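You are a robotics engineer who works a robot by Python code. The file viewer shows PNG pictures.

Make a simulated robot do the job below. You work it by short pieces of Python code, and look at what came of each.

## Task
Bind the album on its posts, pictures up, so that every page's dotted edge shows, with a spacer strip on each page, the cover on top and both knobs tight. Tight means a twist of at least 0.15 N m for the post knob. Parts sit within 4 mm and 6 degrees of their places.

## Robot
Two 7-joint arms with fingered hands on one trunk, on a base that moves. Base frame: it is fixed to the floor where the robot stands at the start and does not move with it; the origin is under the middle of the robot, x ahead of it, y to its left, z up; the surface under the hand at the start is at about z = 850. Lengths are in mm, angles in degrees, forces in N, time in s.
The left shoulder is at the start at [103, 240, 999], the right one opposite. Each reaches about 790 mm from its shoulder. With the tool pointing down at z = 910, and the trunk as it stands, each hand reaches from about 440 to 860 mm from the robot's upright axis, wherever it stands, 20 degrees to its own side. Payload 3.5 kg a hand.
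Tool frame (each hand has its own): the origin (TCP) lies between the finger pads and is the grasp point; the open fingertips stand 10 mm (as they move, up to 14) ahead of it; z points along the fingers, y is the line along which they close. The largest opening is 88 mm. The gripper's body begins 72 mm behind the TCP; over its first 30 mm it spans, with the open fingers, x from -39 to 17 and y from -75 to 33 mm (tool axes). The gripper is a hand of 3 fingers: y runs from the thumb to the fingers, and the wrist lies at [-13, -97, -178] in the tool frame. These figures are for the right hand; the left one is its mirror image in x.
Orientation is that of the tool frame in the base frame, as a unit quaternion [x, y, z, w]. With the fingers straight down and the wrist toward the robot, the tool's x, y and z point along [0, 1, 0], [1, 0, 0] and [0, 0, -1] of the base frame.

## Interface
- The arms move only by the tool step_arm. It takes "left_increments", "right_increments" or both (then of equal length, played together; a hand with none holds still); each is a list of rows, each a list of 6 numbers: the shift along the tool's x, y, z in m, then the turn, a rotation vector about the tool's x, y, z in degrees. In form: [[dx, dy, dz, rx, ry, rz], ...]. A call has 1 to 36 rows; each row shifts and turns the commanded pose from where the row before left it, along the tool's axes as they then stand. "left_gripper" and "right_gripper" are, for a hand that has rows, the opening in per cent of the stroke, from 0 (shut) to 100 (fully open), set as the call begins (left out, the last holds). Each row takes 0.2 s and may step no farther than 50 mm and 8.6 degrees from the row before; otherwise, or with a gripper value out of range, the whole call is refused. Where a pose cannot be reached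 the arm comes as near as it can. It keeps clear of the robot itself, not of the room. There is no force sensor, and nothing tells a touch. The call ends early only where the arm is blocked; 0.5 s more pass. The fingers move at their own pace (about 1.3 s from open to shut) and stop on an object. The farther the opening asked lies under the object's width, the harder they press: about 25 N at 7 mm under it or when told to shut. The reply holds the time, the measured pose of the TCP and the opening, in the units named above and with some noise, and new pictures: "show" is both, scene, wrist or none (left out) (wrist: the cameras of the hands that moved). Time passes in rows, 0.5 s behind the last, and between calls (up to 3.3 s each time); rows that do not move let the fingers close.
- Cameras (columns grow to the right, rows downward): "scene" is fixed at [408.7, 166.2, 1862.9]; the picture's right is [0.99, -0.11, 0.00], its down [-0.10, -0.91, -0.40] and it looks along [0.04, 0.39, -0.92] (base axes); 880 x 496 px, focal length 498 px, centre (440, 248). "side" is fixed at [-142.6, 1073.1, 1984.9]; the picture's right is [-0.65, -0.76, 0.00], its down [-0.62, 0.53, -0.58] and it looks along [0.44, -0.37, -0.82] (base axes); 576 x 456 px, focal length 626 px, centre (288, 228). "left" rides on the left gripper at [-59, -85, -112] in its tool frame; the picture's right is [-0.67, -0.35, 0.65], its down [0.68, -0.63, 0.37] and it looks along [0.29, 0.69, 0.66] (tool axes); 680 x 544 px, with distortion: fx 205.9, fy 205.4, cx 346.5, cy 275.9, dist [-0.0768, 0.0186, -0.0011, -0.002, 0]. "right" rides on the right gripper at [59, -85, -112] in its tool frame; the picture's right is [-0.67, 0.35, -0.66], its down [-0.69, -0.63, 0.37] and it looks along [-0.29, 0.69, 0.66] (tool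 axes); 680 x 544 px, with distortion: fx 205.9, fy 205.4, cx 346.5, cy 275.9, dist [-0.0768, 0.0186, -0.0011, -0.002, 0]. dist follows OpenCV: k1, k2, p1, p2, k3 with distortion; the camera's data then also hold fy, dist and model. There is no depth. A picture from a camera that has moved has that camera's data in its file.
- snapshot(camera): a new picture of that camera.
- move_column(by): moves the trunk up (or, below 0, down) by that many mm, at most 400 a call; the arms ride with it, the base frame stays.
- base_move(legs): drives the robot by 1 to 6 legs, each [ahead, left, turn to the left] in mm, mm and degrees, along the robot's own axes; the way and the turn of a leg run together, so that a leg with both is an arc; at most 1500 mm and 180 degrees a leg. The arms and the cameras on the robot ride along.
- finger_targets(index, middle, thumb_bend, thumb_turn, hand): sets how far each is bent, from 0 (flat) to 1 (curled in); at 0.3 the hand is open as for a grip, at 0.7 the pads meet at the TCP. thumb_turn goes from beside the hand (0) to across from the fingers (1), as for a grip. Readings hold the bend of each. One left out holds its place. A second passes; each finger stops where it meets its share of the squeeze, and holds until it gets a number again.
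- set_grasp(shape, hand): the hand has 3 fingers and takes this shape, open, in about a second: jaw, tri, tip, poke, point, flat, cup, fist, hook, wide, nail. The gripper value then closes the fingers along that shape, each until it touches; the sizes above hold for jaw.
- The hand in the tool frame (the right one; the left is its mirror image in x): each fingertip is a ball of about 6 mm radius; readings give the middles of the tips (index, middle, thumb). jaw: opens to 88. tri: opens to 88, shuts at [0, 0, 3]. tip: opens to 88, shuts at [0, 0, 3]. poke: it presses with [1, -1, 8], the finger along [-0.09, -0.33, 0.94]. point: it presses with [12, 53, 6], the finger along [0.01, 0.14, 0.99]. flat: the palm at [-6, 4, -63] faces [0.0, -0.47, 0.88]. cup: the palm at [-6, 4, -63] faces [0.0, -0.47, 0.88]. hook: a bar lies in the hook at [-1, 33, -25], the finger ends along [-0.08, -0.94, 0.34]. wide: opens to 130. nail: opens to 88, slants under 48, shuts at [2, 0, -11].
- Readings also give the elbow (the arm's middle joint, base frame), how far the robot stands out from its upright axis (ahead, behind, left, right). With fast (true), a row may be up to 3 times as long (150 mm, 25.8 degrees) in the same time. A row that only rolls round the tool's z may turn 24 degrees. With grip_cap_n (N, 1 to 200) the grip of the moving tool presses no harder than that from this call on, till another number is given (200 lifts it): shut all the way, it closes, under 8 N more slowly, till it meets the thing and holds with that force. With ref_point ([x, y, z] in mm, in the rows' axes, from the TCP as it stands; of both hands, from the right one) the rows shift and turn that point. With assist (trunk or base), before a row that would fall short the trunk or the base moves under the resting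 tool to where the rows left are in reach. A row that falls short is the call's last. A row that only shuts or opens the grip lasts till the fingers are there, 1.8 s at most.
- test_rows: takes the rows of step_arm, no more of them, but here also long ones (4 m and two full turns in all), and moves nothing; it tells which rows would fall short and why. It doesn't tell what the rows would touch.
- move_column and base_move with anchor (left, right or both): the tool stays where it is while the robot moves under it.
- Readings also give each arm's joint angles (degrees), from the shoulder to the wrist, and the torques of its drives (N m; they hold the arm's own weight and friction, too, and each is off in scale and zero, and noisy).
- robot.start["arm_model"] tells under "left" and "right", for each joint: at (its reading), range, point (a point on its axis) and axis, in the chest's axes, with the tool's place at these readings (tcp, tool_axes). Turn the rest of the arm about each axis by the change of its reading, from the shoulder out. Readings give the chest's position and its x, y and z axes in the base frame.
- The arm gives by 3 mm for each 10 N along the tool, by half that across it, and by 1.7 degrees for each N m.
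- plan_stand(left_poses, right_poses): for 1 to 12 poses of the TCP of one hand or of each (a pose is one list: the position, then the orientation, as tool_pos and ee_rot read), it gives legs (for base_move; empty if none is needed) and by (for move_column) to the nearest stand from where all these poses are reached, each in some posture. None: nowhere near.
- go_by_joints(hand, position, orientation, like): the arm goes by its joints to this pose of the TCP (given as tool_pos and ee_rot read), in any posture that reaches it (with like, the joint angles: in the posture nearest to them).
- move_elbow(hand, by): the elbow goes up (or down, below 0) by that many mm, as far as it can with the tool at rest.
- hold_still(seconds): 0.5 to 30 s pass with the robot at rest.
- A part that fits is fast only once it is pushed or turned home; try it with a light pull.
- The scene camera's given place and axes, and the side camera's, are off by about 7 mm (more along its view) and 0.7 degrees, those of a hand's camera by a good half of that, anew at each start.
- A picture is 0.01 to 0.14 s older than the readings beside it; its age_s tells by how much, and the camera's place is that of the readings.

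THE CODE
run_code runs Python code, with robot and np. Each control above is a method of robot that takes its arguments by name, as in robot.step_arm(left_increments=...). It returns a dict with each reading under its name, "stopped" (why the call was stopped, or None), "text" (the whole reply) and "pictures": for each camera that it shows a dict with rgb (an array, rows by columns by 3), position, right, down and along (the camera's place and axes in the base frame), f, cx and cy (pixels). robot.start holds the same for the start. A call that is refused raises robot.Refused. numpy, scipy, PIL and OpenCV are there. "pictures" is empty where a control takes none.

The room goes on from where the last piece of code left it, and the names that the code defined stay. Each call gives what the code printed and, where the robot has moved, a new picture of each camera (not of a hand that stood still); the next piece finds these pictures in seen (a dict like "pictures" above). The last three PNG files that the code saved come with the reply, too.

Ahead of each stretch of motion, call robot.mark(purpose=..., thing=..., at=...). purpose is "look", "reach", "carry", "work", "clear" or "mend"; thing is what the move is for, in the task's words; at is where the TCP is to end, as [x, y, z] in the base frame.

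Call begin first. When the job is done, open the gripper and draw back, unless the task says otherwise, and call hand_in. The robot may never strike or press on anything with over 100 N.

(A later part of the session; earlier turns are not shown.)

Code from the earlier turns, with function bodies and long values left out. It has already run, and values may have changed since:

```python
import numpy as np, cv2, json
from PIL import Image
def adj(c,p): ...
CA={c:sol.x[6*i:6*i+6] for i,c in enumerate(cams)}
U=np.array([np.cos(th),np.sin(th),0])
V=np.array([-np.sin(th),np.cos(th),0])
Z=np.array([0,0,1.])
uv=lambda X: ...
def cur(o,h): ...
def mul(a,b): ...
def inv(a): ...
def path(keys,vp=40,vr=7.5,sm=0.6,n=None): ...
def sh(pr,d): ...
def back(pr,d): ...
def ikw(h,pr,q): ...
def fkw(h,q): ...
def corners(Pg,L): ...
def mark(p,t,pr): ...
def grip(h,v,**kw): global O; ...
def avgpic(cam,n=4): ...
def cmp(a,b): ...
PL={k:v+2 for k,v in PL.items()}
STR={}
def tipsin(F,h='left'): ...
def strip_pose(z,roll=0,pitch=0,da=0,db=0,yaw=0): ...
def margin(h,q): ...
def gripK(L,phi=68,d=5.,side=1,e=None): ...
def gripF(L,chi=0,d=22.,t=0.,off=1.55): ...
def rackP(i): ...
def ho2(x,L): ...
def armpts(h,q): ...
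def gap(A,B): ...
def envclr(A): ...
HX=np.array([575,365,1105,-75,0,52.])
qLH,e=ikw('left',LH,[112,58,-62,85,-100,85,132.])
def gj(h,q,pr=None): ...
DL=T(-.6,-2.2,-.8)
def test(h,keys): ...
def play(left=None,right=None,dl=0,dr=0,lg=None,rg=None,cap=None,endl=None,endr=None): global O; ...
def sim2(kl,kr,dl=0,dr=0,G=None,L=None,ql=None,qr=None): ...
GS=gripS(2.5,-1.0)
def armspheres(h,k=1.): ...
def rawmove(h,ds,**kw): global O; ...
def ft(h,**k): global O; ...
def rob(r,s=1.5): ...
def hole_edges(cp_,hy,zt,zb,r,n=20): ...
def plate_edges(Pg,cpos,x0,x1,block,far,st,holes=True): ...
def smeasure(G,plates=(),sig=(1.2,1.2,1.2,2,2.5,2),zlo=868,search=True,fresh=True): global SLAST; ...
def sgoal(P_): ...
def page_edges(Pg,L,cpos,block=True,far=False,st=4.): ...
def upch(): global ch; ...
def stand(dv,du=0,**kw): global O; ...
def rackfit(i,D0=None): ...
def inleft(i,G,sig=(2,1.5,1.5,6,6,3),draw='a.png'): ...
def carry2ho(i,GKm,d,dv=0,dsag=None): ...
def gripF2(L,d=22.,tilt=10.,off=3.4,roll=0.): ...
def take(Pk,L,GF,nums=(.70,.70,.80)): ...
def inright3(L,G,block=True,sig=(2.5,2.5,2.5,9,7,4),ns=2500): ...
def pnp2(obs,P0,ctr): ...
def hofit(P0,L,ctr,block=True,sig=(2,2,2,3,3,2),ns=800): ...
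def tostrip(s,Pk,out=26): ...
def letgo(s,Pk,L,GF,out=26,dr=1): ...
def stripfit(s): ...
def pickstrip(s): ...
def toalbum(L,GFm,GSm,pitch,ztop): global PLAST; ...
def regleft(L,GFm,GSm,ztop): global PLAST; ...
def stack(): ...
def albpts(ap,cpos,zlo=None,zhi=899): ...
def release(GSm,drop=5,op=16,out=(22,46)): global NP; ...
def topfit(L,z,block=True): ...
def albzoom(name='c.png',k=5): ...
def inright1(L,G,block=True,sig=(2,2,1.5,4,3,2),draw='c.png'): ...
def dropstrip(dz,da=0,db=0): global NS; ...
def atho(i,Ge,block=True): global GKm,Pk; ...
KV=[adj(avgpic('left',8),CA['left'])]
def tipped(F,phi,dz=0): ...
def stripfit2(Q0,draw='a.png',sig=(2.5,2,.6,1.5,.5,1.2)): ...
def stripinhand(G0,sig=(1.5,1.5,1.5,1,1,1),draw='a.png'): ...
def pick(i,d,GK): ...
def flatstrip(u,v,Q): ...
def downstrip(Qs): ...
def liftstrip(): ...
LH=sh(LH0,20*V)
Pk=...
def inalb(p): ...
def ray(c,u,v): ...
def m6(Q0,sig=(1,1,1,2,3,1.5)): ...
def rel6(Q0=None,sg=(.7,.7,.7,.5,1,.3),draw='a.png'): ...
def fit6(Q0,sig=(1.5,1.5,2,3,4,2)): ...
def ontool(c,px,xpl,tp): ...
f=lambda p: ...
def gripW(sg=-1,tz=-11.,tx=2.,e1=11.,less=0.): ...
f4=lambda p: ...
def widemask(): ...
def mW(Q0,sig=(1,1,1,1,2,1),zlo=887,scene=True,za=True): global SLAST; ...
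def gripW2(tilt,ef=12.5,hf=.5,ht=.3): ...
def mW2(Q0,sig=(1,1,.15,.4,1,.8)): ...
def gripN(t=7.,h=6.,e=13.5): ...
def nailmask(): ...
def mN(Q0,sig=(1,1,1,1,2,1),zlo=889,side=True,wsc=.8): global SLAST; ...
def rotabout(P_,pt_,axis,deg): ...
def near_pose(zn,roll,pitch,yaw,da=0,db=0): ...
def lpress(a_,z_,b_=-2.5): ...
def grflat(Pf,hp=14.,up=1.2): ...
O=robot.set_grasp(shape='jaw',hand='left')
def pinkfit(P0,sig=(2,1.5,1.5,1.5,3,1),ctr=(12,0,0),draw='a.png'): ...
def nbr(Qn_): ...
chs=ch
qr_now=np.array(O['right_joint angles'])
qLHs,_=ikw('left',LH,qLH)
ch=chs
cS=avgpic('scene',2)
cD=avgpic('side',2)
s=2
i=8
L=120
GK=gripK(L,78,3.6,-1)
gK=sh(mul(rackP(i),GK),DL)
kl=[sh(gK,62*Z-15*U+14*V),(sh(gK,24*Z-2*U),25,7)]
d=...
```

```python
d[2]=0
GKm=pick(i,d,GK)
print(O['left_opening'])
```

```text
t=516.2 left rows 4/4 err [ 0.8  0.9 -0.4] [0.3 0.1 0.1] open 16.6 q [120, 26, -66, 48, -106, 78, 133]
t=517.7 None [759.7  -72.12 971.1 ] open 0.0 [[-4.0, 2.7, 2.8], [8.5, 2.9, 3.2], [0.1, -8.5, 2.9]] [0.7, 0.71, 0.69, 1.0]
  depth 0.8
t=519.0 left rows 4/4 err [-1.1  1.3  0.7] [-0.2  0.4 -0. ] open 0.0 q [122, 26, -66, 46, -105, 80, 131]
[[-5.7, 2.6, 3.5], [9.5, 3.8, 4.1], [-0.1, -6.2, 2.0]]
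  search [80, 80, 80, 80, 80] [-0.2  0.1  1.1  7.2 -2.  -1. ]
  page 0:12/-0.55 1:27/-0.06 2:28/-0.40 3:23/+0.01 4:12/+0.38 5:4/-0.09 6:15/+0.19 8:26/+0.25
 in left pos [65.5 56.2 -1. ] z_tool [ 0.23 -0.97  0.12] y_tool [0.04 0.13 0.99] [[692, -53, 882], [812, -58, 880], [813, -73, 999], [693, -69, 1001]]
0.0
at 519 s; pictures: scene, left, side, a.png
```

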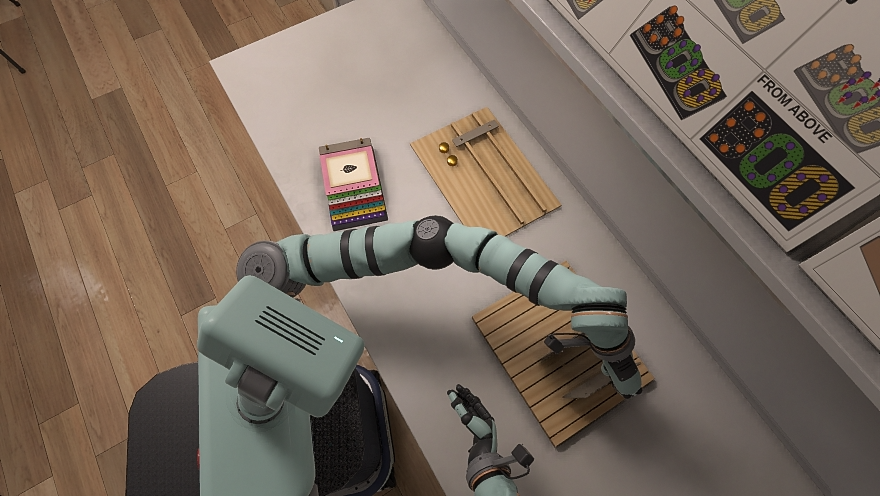

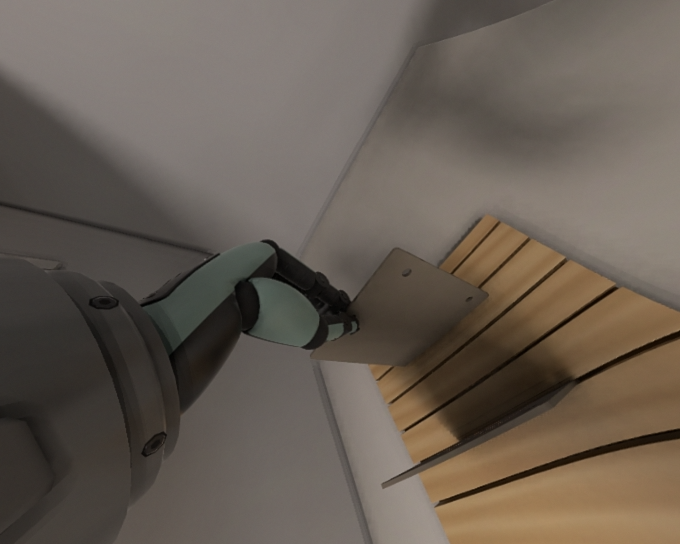

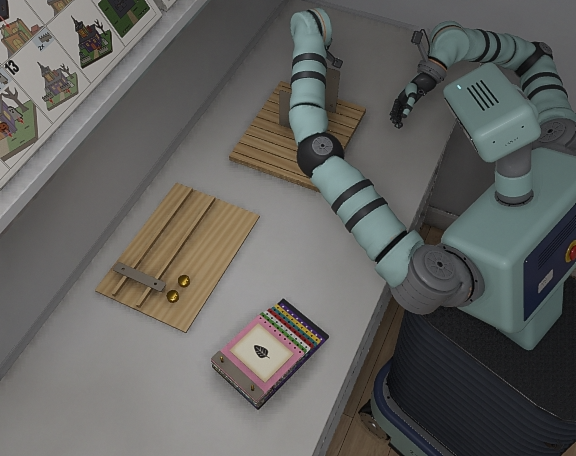

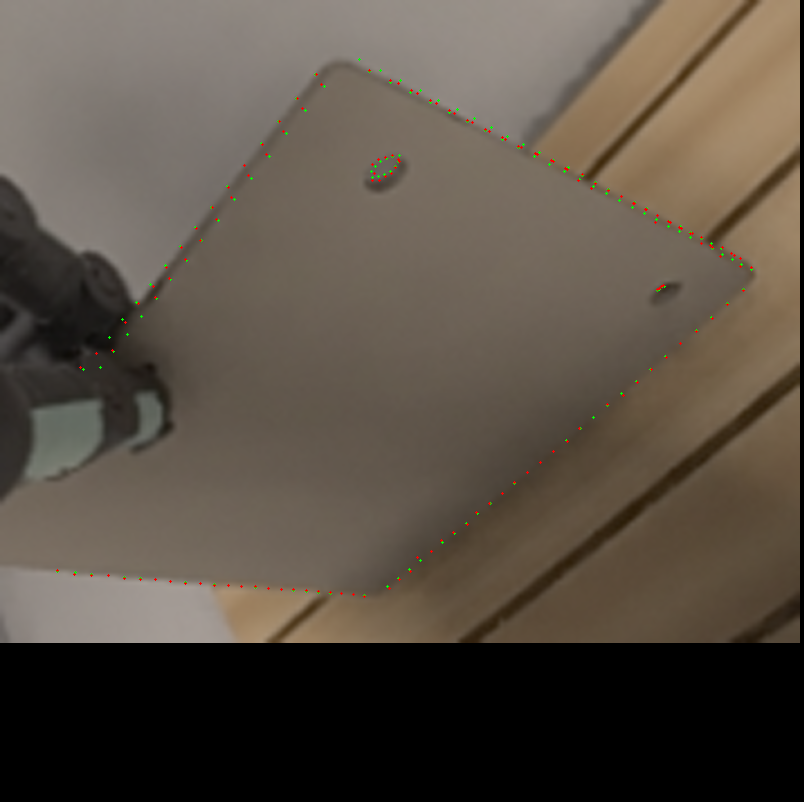

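```python
kl,pre,Ge=carry2ho(i,GKm,d,-112,dsag=2.5)
test('left',kl); test('right',[pre])
print(uv(pre[0]),[uv(x).round() for x in corners(mul(kl[-1],inv(Ge)),L)])
for p in path([cur(O,'left')]+kl): print([uv(x).round().astype(int).tolist() for x in corners(mul(p,inv(GKm)),L)])
```

```text
gap [117, 113, 105, 98, 101, 113, 118, 129, 140, 152, 165, 173, 177, 184, 194, 205, 219, 233, 226, 196, 163, 129, 101, 87]
err 0 margins 28 20 J4min 46 [83, 57, -18, 79, -47, 121, 84] m43 [101, 44, -40, 99, -84, 73, -88] m45
 lowest corner [880.0, 891.0, 915.0, 946.0, 979.0, 1004.0, 1017.0, 1019.0, 1018.0, 1018.0, 1020.0, 1022.0, 1026.0, 1031.0, 1036.0, 1042.0, 1049.0, 1057.0, 1064.0, 1068.0]
left every row is in reach
right every row is in reach
[ 600.34  160.4  1104.25] [array([ 517.,  300., 1064.]), array([ 548.,  184., 1064.]), array([ 636.,  207., 1142.]), array([ 605.,  323., 1142.])]
[[692, -53, 882], [812, -58, 880], [813, -73, 999], [693, -69, 1001]]
[[689, -58, 893], [809, -61, 891], [810, -73, 1011], [690, -70, 1012]]
[[683, -67, 916], [803, -68, 915], [804, -72, 1035], [684, -71, 1036]]
[[672, -71, 946], [792, -71, 946], [792, -72, 1066], [672, -72, 1066]]
[[657, -69, 979], [777, -69, 979], [777, -69, 1099], [657, -69, 1099]]
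[[640, -50, 1004], [760, -50, 1004], [760, -50, 1124], [640, -50, 1124]]
[[624, -23, 1018], [744, -26, 1017], [746, -24, 1137], [626, -21, 1138]]
[[612, 0, 1024], [731, -12, 1019], [738, -5, 1138], [619, 8, 1144]]
[[601, 23, 1028], [718, -1, 1018], [731, 13, 1136], [614, 37, 1146]]
[[590, 47, 1032], [704, 11, 1018], [724, 30, 1135], [611, 67, 1149]]
[[580, 71, 1036], [689, 23, 1020], [717, 47, 1134], [608, 96, 1150]]
[[570, 96, 1040], [673, 37, 1022], [709, 65, 1133], [606, 125, 1151]]
[[561, 122, 1044], [656, 52, 1026], [700, 83, 1133], [604, 153, 1152]]
[[551, 150, 1049], [638, 69, 1031], [690, 102, 1133], [603, 183, 1152]]
[[543, 177, 1053], [620, 87, 1036], [681, 120, 1134], [603, 210, 1151]]
[[535, 204, 1057], [603, 106, 1042], [671, 139, 1135], [603, 237, 1150]]
[[528, 232, 1061], [585, 127, 1049], [661, 159, 1137], [604, 264, 1148]]
[[521, 260, 1064], [568, 149, 1057], [651, 179, 1139], [604, 289, 1146]]
[[516, 285, 1067], [553, 171, 1064], [641, 198, 1141], [605, 312, 1143]]
[[514, 299, 1068], [545, 183, 1068], [636, 207, 1142], [605, 323, 1142]]
at 519 s; pictures: scene, side
```

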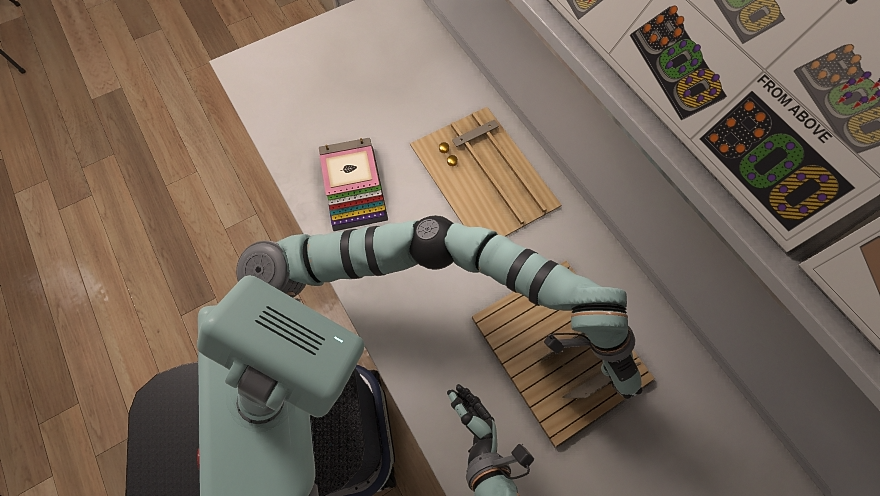

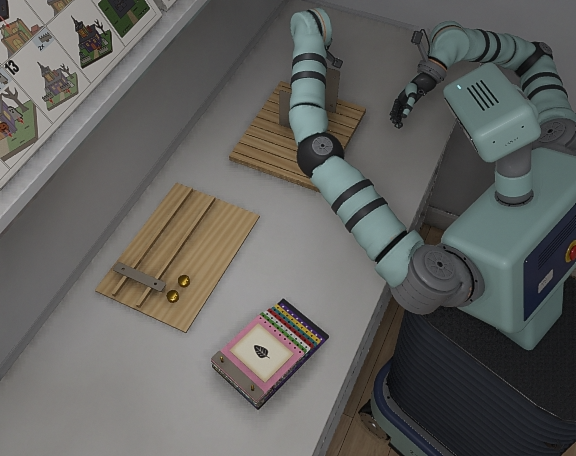

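```python
play(left=kl,right=[pre],dr=-2,rg=30)
stand(36)
atho(i,Ge)
GF=gripF(L,d=22); gr=mul(Pk,GF); print(cmp(cur(O,'right'),back(gr,58)))
```

```text
t=524.7 left rows 19/23 err [-0.4 -0.8 -1.4] [-0.4  0.2  0.1] open 0.0 q [82, 57, -16, 80, -47, 120, 86]
t=524.7 right rows 6/23 err [1.2 2.1 0.4] [ 0.  -0.3 -0.1] open 26.0 q [101, 44, -40, 99, -84, 73, -88]
t=530.2 None base [-0.7 35.5  0. ] 5.4 fk check [[-2.0, 5.0, 3.0], [-1.0, -6.0, 1.0]]
  search [109, 109, 99, 98, 97] [ 2.  -0.8  0.1 -0.3  9.6  2.3]
  page 0:13/-0.14 1:28/-0.00 2:28/-0.07 3:28/+0.07 4:10/+0.32 5:7/+0.28 6:11/+0.16 8:28/+0.11
 in left pos [63.3 58.  -1.9] z_tool [ 0.17 -0.97  0.2 ] y_tool [-0.13  0.17  0.98] [[509, 436, 1069], [556, 327, 1057], [643, 355, 1134], [596, 465, 1147]]
  search [389, 384, 382, 382, 381] [-0.   1.7 -1.4 -0.4 -0.9  0. ]
  page 0:13/+0.16 1:28/+0.11 2:28/+0.02 3:28/+0.36 4:10/+0.42 5:7/-0.03 6:9/+0.42 8:28/+0.18
  page 0:1/-0.28 1:16/+0.38 2:28/-0.01 3:17/-0.51 4:2/-0.09 9:12/+0.12 10:1/+0.69 11:7/+0.69 12:23/+0.03 13:14/-0.16
  page 1:28/+0.32 2:28/+0.54 4:16/+0.18 5:16/+0.21 6:19/+0.23 9:28/-0.72 10:10/-0.49 11:15/+0.84 12:23/+0.61 13:23/-0.06
 left vs all (array([-0.07,  1.61, -2.06]), array([-0.17, -0.76, -0.14]))
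(array([ 0.51, 14.82, -5.69]), array([ 9.34, -2.04,  0.56]))
at 530 s; pictures: scene, right, left, side, b.png, a.png
```

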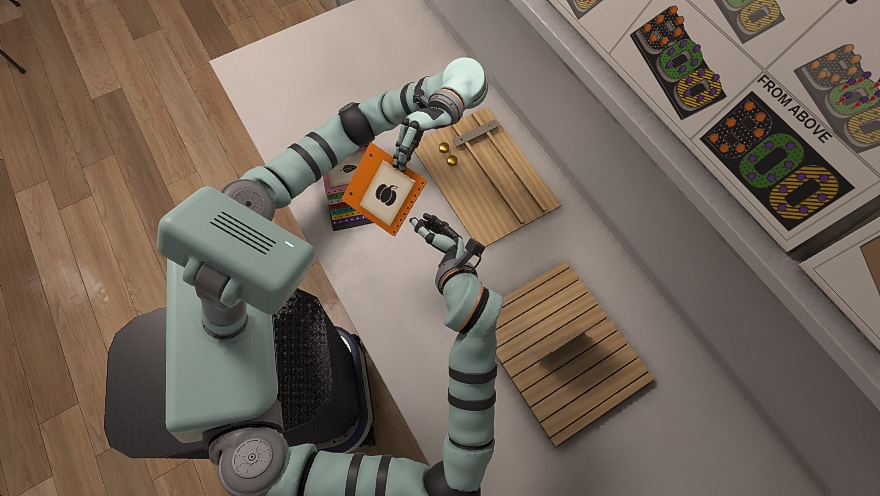

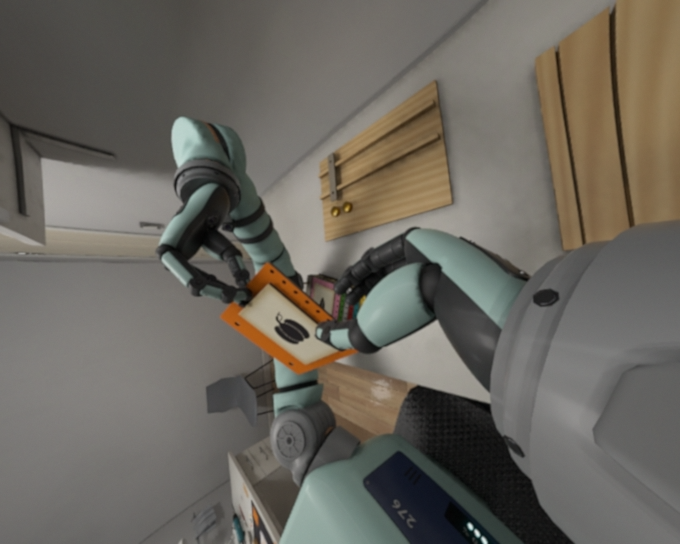

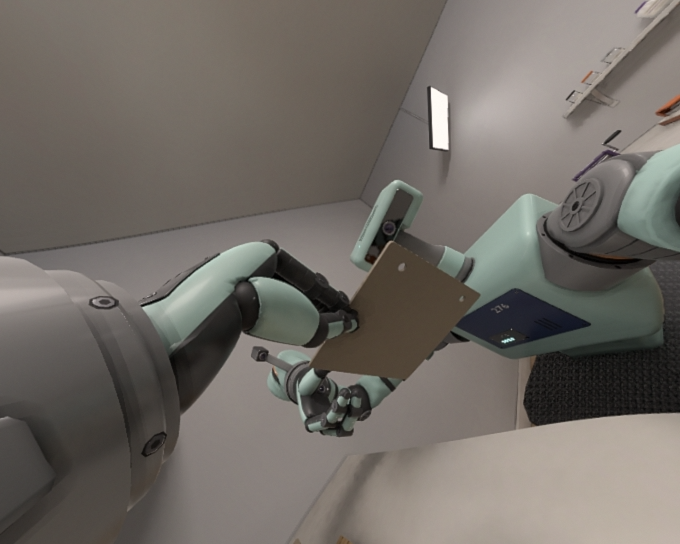

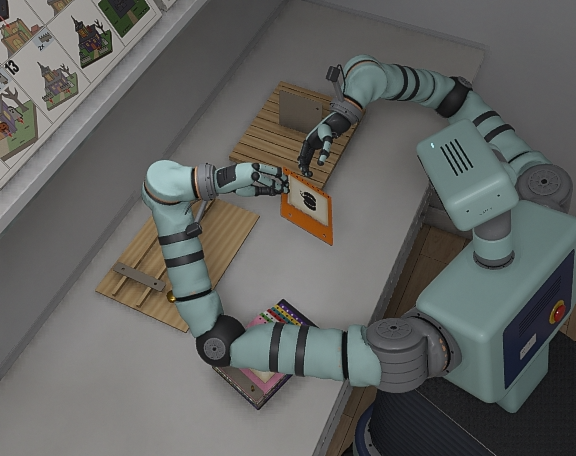

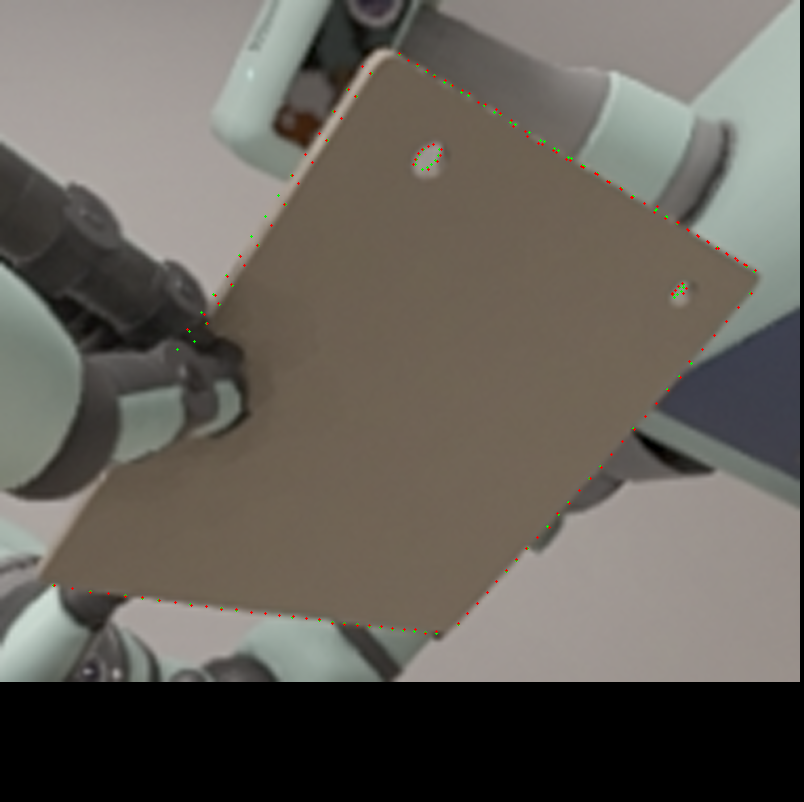

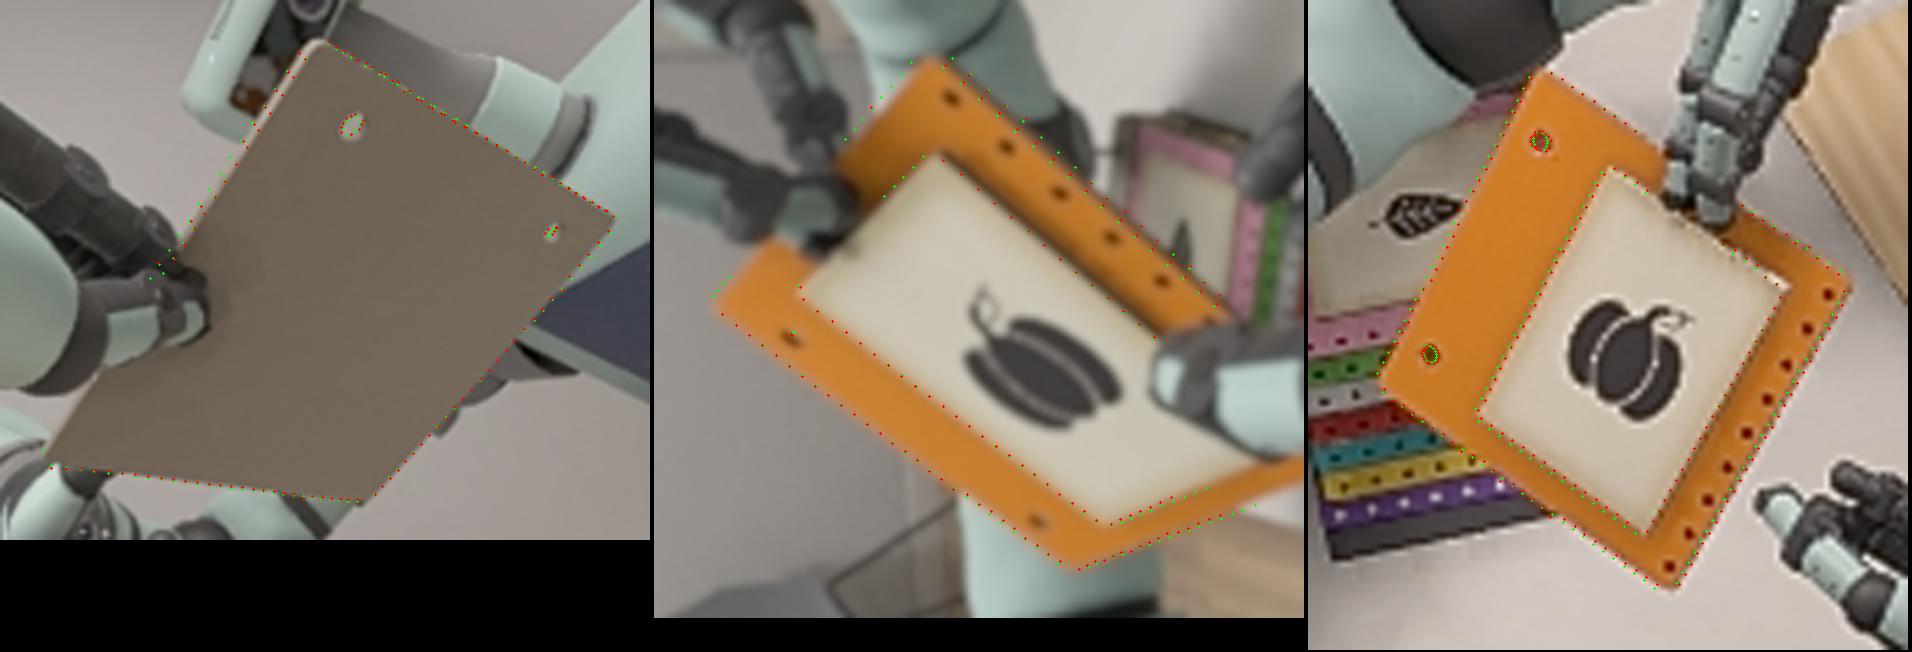

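```python
GF=gripF(L,d=21); gr=mul(Pk,GF); kr=[back(gr,42),(gr,18,5)]
sim2([cur(O,'left')],kr)
mark('reach','page',gr)
if test('right',kr):
    play(right=kr)
    print(tipsin(Pk,'right'))
    G1=inright1(L,mul(inv(Pk),cur(O,'right')),sig=(2,2,2,2,2,2))
```

```text
gap [83, 81, 74, 63, 52, 48]
err 0 margins 43 45 J4min 79 [82, 57, -17, 79, -48, 121, 84] m43 [100, 35, -40, 95, -81, 71, -92] m49
right every row is in reach
t=531.7 right rows 5/5 err [0.9 1.2 0.6] [ 0.1 -0.2 -0.1] open 26.0 q [100, 35, -40, 96, -81, 70, -91]
[[95.4, 6.5, -17.7], [95.5, -7.5, -17.5], [96.3, 0.3, 21.6]]
  search [102, 102, 102, 101, 101] [-0.3 -2.3 -1.1  0.4 -1.9 -0.5]
  page 0:21/+0.09 1:8/-0.05 2:28/+0.10 3:12/-0.20 9:9/+0.81 10:14/-0.73 12:18/-0.11 13:10/+0.41
 in right pos [99.7  3.6  3.5] z_tool [-1.   -0.01  0.02] y_tool [-0.02 -0.01 -1.  ] [[96.5, 8.5, -15.3], [96.7, -5.5, -14.9], [98.1, 2.9, 24.1]]
at 532 s; pictures: scene, right, side, c.png
```

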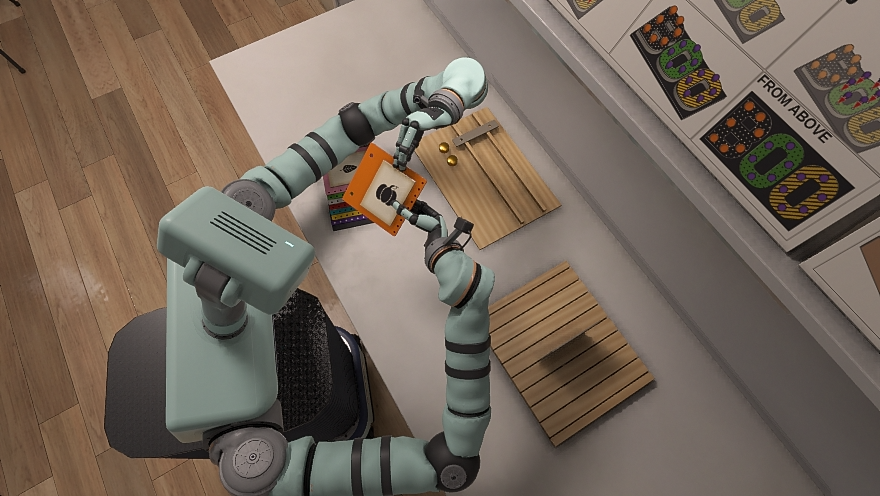

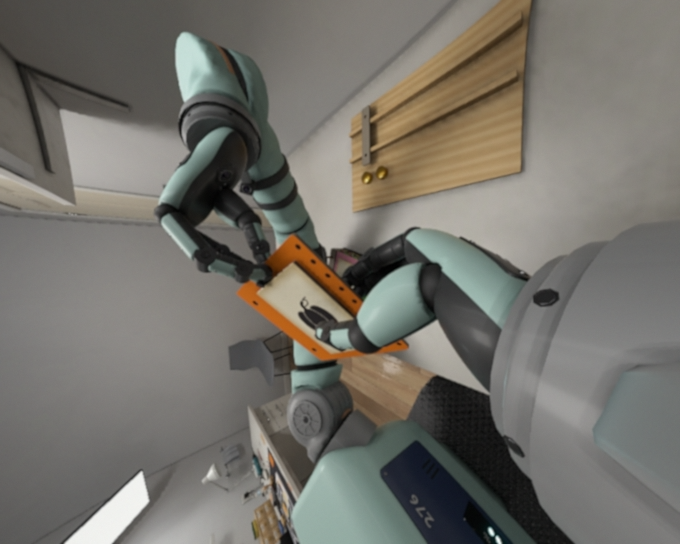

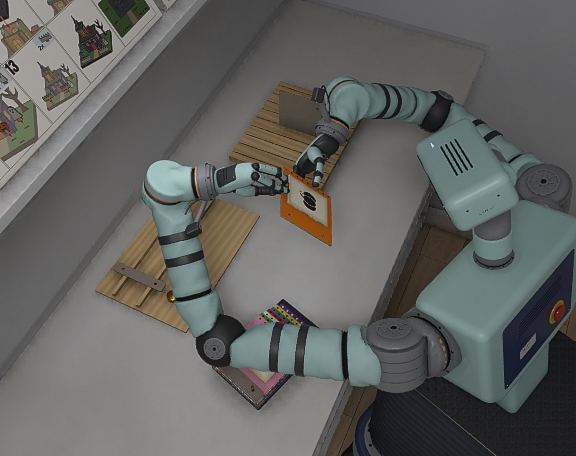

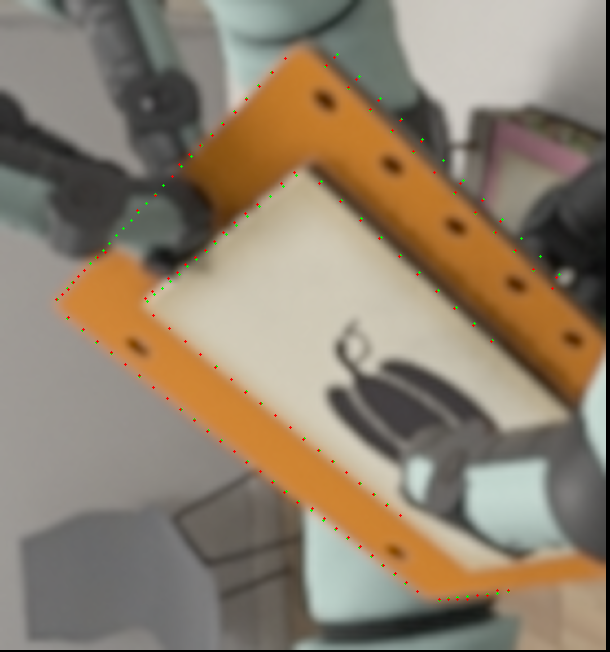

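```python
grip('right',0,grip_cap_n=14)
ks,gs=tostrip(s,Pk,26)
for k in ks: print(uv((k[0] if len(k)==3 else k)[0]).round())
ok=letgo(s,Pk,L,GF)
if ok:
    G1=inright1(L,GF,sig=(2,2,1.5,6,4,3))
    Qs=stripfit2(STR[s],sig=(1.5,1.5,.8,.4,.4,.7))
```

```text
t=533.4 None [ 592.31  360.89 1099.7 ] open 1.3 [[5.0, 4.0, 3.8], [-9.1, 5.2, 1.8], [-0.3, -9.6, 1.5]] [0.68, 0.71, 0.67, 1.0]
[ 639.  413. 1154.]
[ 680.  393. 1114.]
[ 729.  396. 1069.]
[ 780.  422. 1022.]
[827. 473. 980.]
[865. 547. 947.]
[883. 547. 894.]
gap [-7, -6, 13, 35, 57, 81, 105, 131, 160, 190, 195, 195, 195, 195, 195, 195, 195, 195]
err 0 margins 36 22 J4min 47 [88, 71, -47, 47, -101, 109, 71] m45 [89, 63, -35, 122, -82, 72, -60] m22
left every row is in reach
t=535.0 None [ 620.62  407.39 1137.6 ] open 27.7 [[-5.5, 20.0, 2.8], [8.6, 20.2, 3.4], [0.6, -21.0, 1.2]] [0.57, 0.58, 0.59, 1.0]
t=538.9 left rows 17/17 err [-0.3  0.  -1. ] [-0.2  0.1  0.4] open 28.4 q [88, 73, -48, 50, -98, 108, 72]
t=538.9 right rows 8/17 err [-1.  -0.3  0.5] [-0.2 -0.   0.1] open 2.8 q [89, 64, -34, 122, -82, 72, -60]
[[6.3, 3.8, 3.5], [-10.7, 6.4, 3.9], [-0.9, -7.3, 0.5]]
  search [131, 131, 131, 131, 131] [-0.8 -2.6 -0.7  6.   2.  -2. ]
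  page 0:28/-0.17 1:16/+0.03 2:28/+0.07 3:12/-0.14 6:28/+0.28 9:7/+0.89 10:16/-0.12 11:7/+0.06 12:23/-0.38 13:10/+0.63
 in right pos [100.8   3.1   3.3] z_tool [-1.   -0.04 -0.05] y_tool [ 0.05 -0.1  -0.99] [[97.3, 8.9, -1.3], [97.6, -8.3, -2.2], [100.0, 2.9, 10.6]]
  search [148, 148, 148, 148, 148] [ 0.7  0.9  0.5  0.2  0.  -0.5]
  page 1:8/-0.25 2:23/-0.09 3:31/-0.16 5:13/+0.06 7:8/+0.22 8:9/-0.03
  page 0:8/+0.47 2:28/+0.32 4:4/-0.29 5:14/+0.12 7:9/-0.52 9:30/+0.30
  page 3:23/+0.19 5:16/+0.13 7:9/+0.44
 strip [886.1 546.  871.1] (array([ 0.7 ,  1.04, -0.62]), array([-0.47, -0.64, -0.77]))
at 539 s; pictures: scene, right, left, side, c.png, a.png
```

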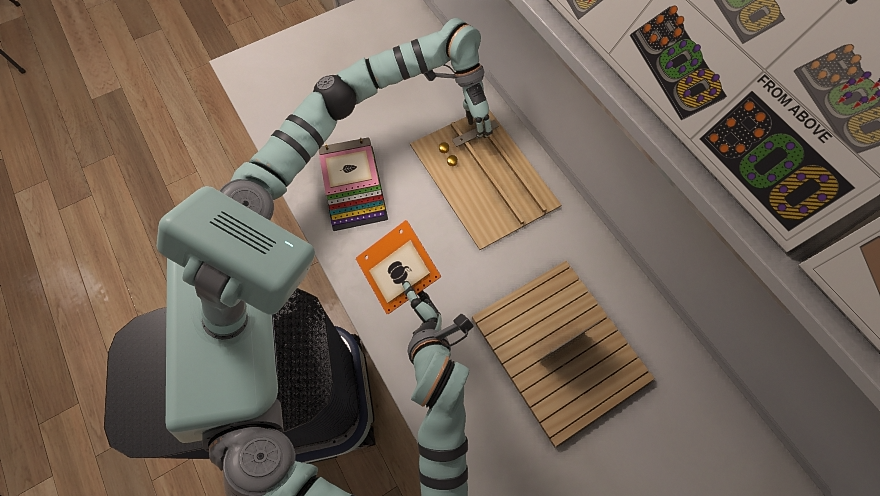

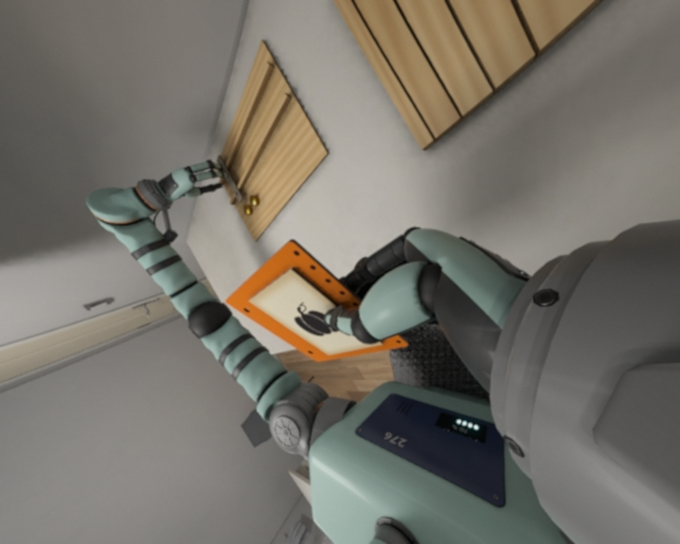

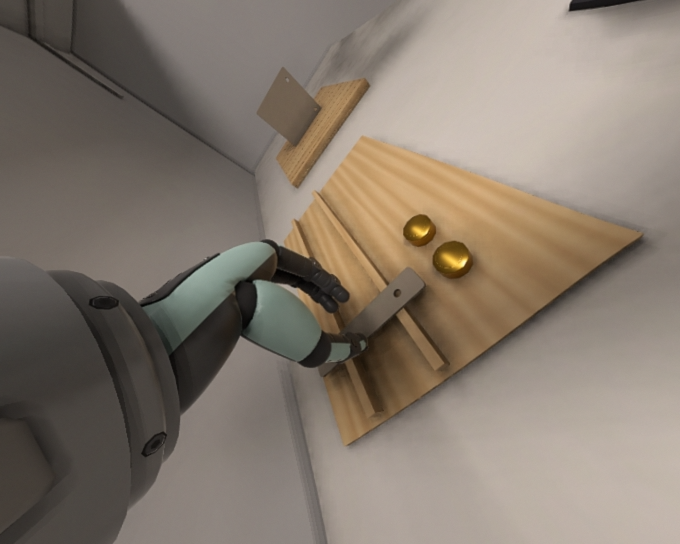

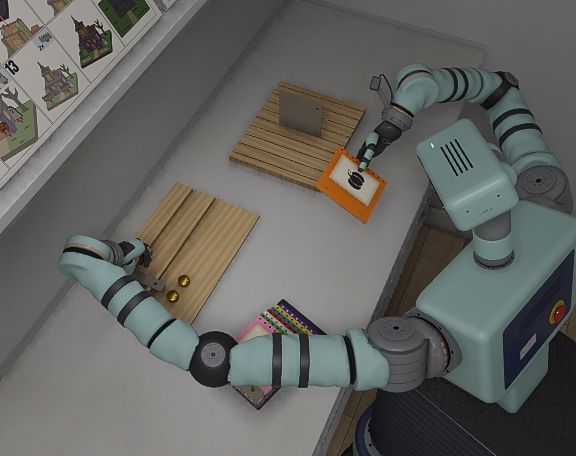

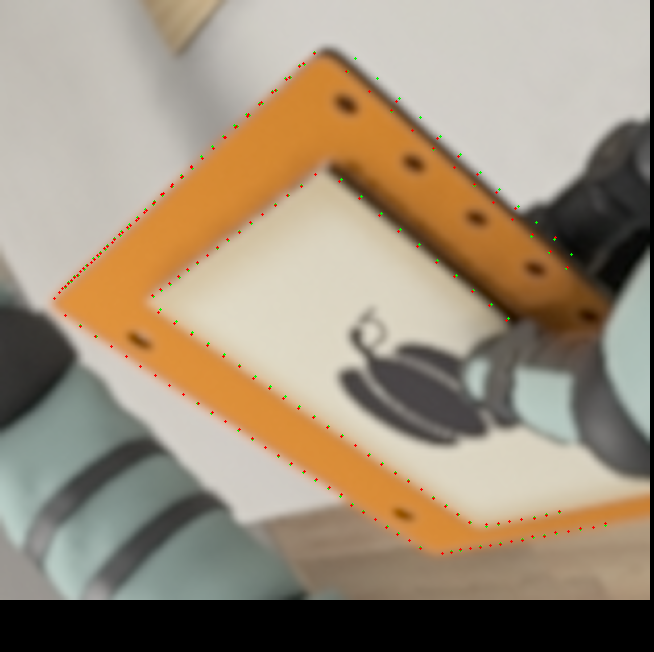

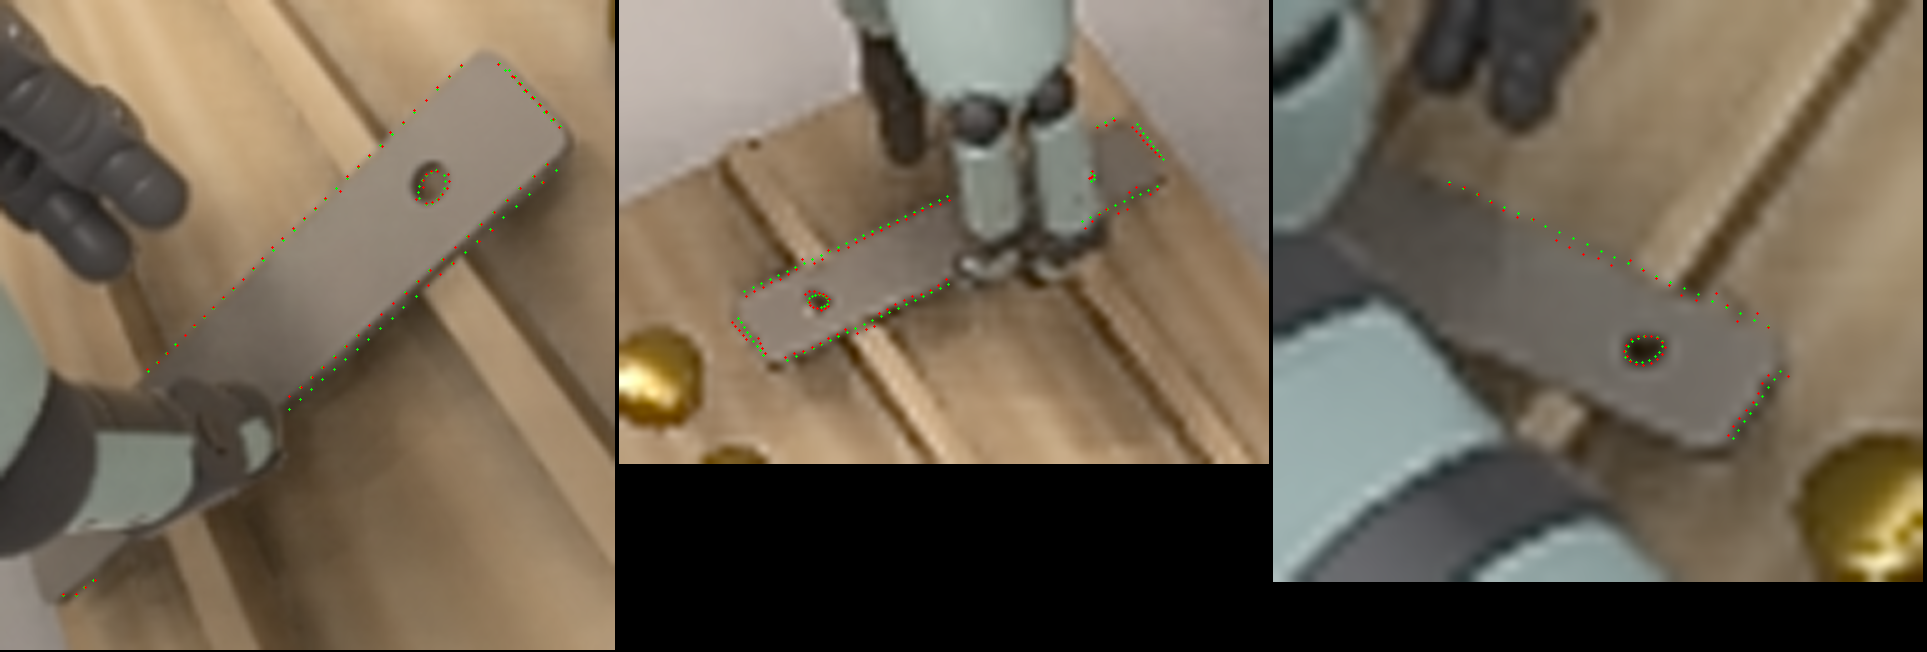

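```python
KV.append(adj(avgpic('left',6),CA['left']))
Qs=flatstrip(886.2,546.2,Qs)
gs=mul(Qs,GS); gs=(np.r_[gs[0][:2],873.2],gs[1]); mark('reach','spacer strip',gs); play(left=[(gs,11,5)]); print(uv(cur(O,'left')[0]),tipsin(Qs))
print('height',nbr(Qs),nbr(Qs))
Q2=stripfit2(Qs,sig=(1.2,1.2,.6,.5,.5,.7)); print(tipsin(Q2))
print([robot.snapshot(camera='left').get('left_tool_pos') for _ in range(1)])
```

```text
t=540.0 left rows 4/4 err [0.  0.2 0. ] [-0.2  0.  -0.4] open 28.4 q [86, 72, -47, 50, -97, 106, 72]
[884.08 546.47 873.2 ] [[31.8, -7.4, -1.3], [31.9, 6.8, -1.3], [-9.2, -1.6, 0.5]]
height 2.87 2.67
  search [153, 152, 152, 152, 152] [-0.6  0.5 -0.2  0.2 -0.   0.7]
  page 1:9/-0.44 2:21/-0.12 3:31/+0.01 5:13/+0.02 7:9/-0.10 8:20/+0.00
  page 0:7/+0.47 2:24/+0.34 4:5/+0.28 5:14/+0.16 7:9/+0.45 9:30/+0.33
  page 3:27/-0.04 5:16/+0.14 7:9/+0.57 8:3/+0.70
 strip [886.3 546.7 870.5] (array([-0.53, -0.01, -1.01]), array([-0.23, -0.28,  0.28]))
[[32.3, -7.5, -0.5], [32.5, 6.6, -0.4], [-8.7, -1.6, 1.5]]
[None]
at 540 s; pictures: scene, left, side, a.png
```

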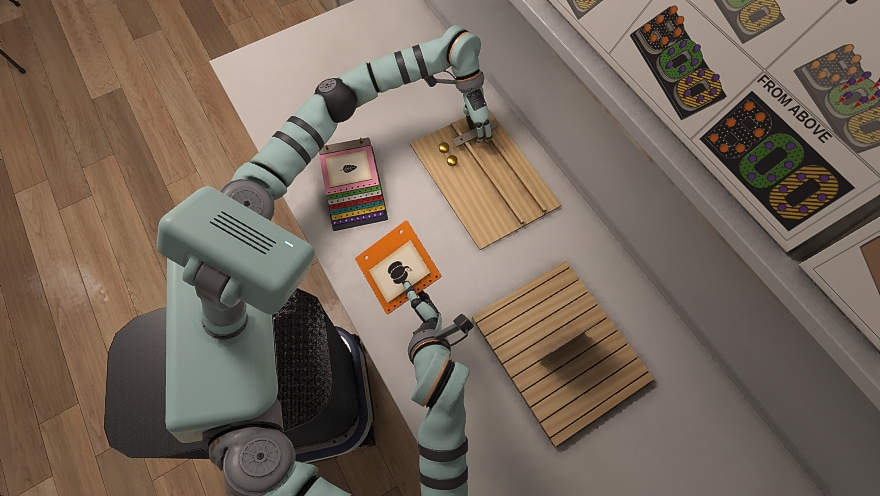

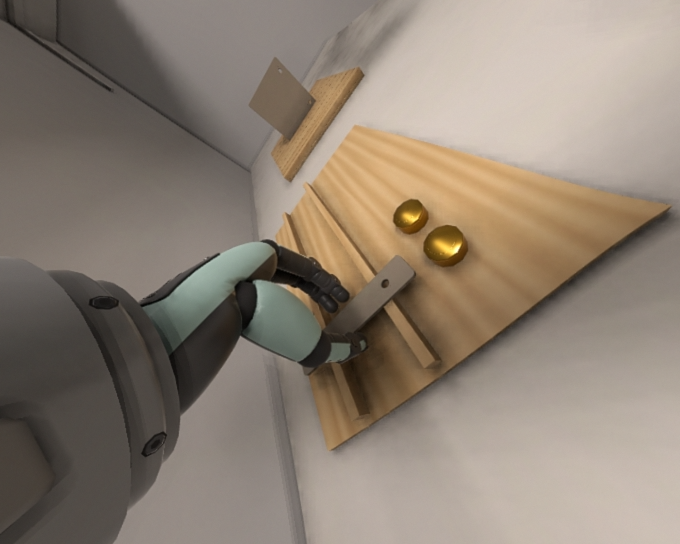

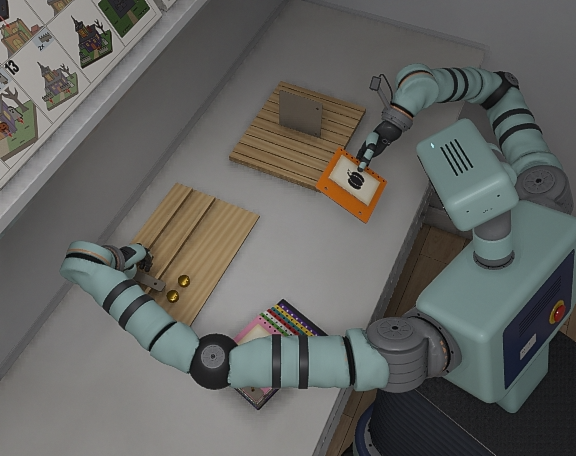

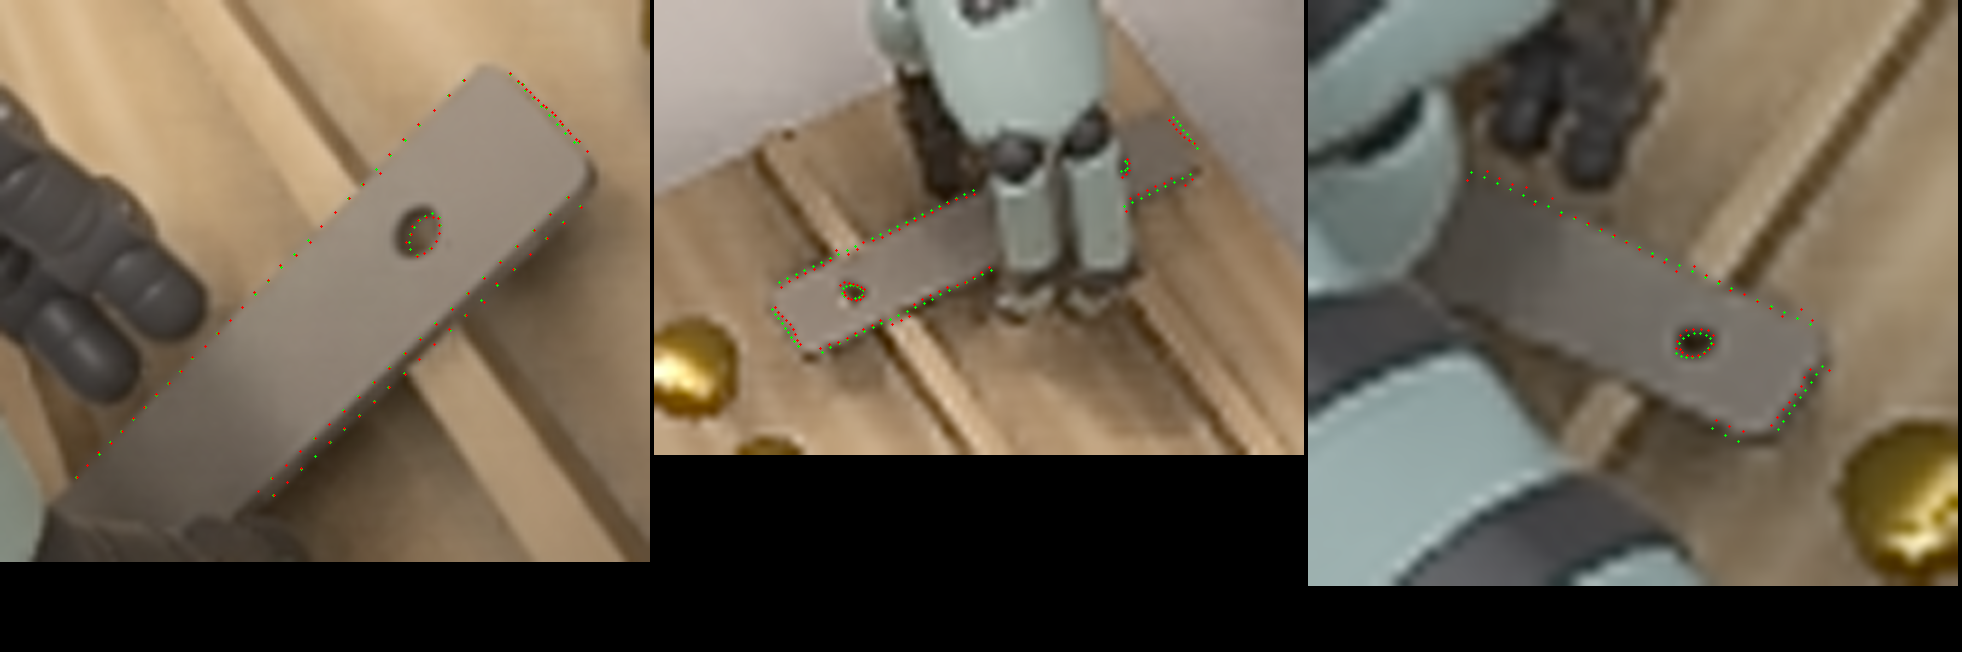

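```python
KV.append(adj(avgpic('left',8),CA['left']))
R_=cur(O,'left')[1]
O=robot.step_arm(left_increments=[[float(x) for x in R_.T@(-.3*Z)/1000]+[0.,0.,0.],[0.]*6,[0.]*6,[0.]*6],left_gripper=0,grip_cap_n=7)
print(O['t'],O['left_fingertips'],O['left_opening'])
a=cur(O,'left'); tips=np.array(O['left_fingertips']); gapy=tips[:2,1].mean()-tips[2,1]; print('gap',gapy,uv(a[0]))
if gapy>28.5:
    mark('carry','spacer strip',mul(strip_pose(915,da=-72,db=80),GS)); play(left=[(sh(a,16*Z),8,5)]); print(O['left_fingertips'])
    G_=stripinhand(GS,sig=(1,1.5,1,4,3,4))
```

```text
541.6 [[-4.8, 13.5, 3.2], [8.9, 14.6, 3.5], [-0.1, -16.4, 1.9]] 19.2
gap 30.45 [883.95 546.42 873.5 ]
t=542.9 left rows 4/4 err [ 1.3 -0.3  0. ] [0. 0. 0.] open 16.5 q [88, 72, -48, 49, -98, 108, 72]
[[-4.4, 11.5, 3.2], [8.9, 14.1, 2.4], [-0.6, -11.4, 2.2]]
  search [45, 44, 44, 43, 43] [-1.8 -1.1 -0.6  5.9 -5.9 -5.3]
  page 1:9/-0.07 2:7/-0.28 3:16/+0.12 5:13/+0.56 7:9/-0.05 8:16/-0.02
pos [14.6  0.4 -0.5] z_tool [-0.15 -0.06 -0.99] y_tool [ 0.98  0.1  -0.16] [[25.8, -3.0, -5.3], [27.1, 10.6, -5.5], [3.1, -1.4, -0.8]]
at 543 s; pictures: scene, left, side, a.png
```

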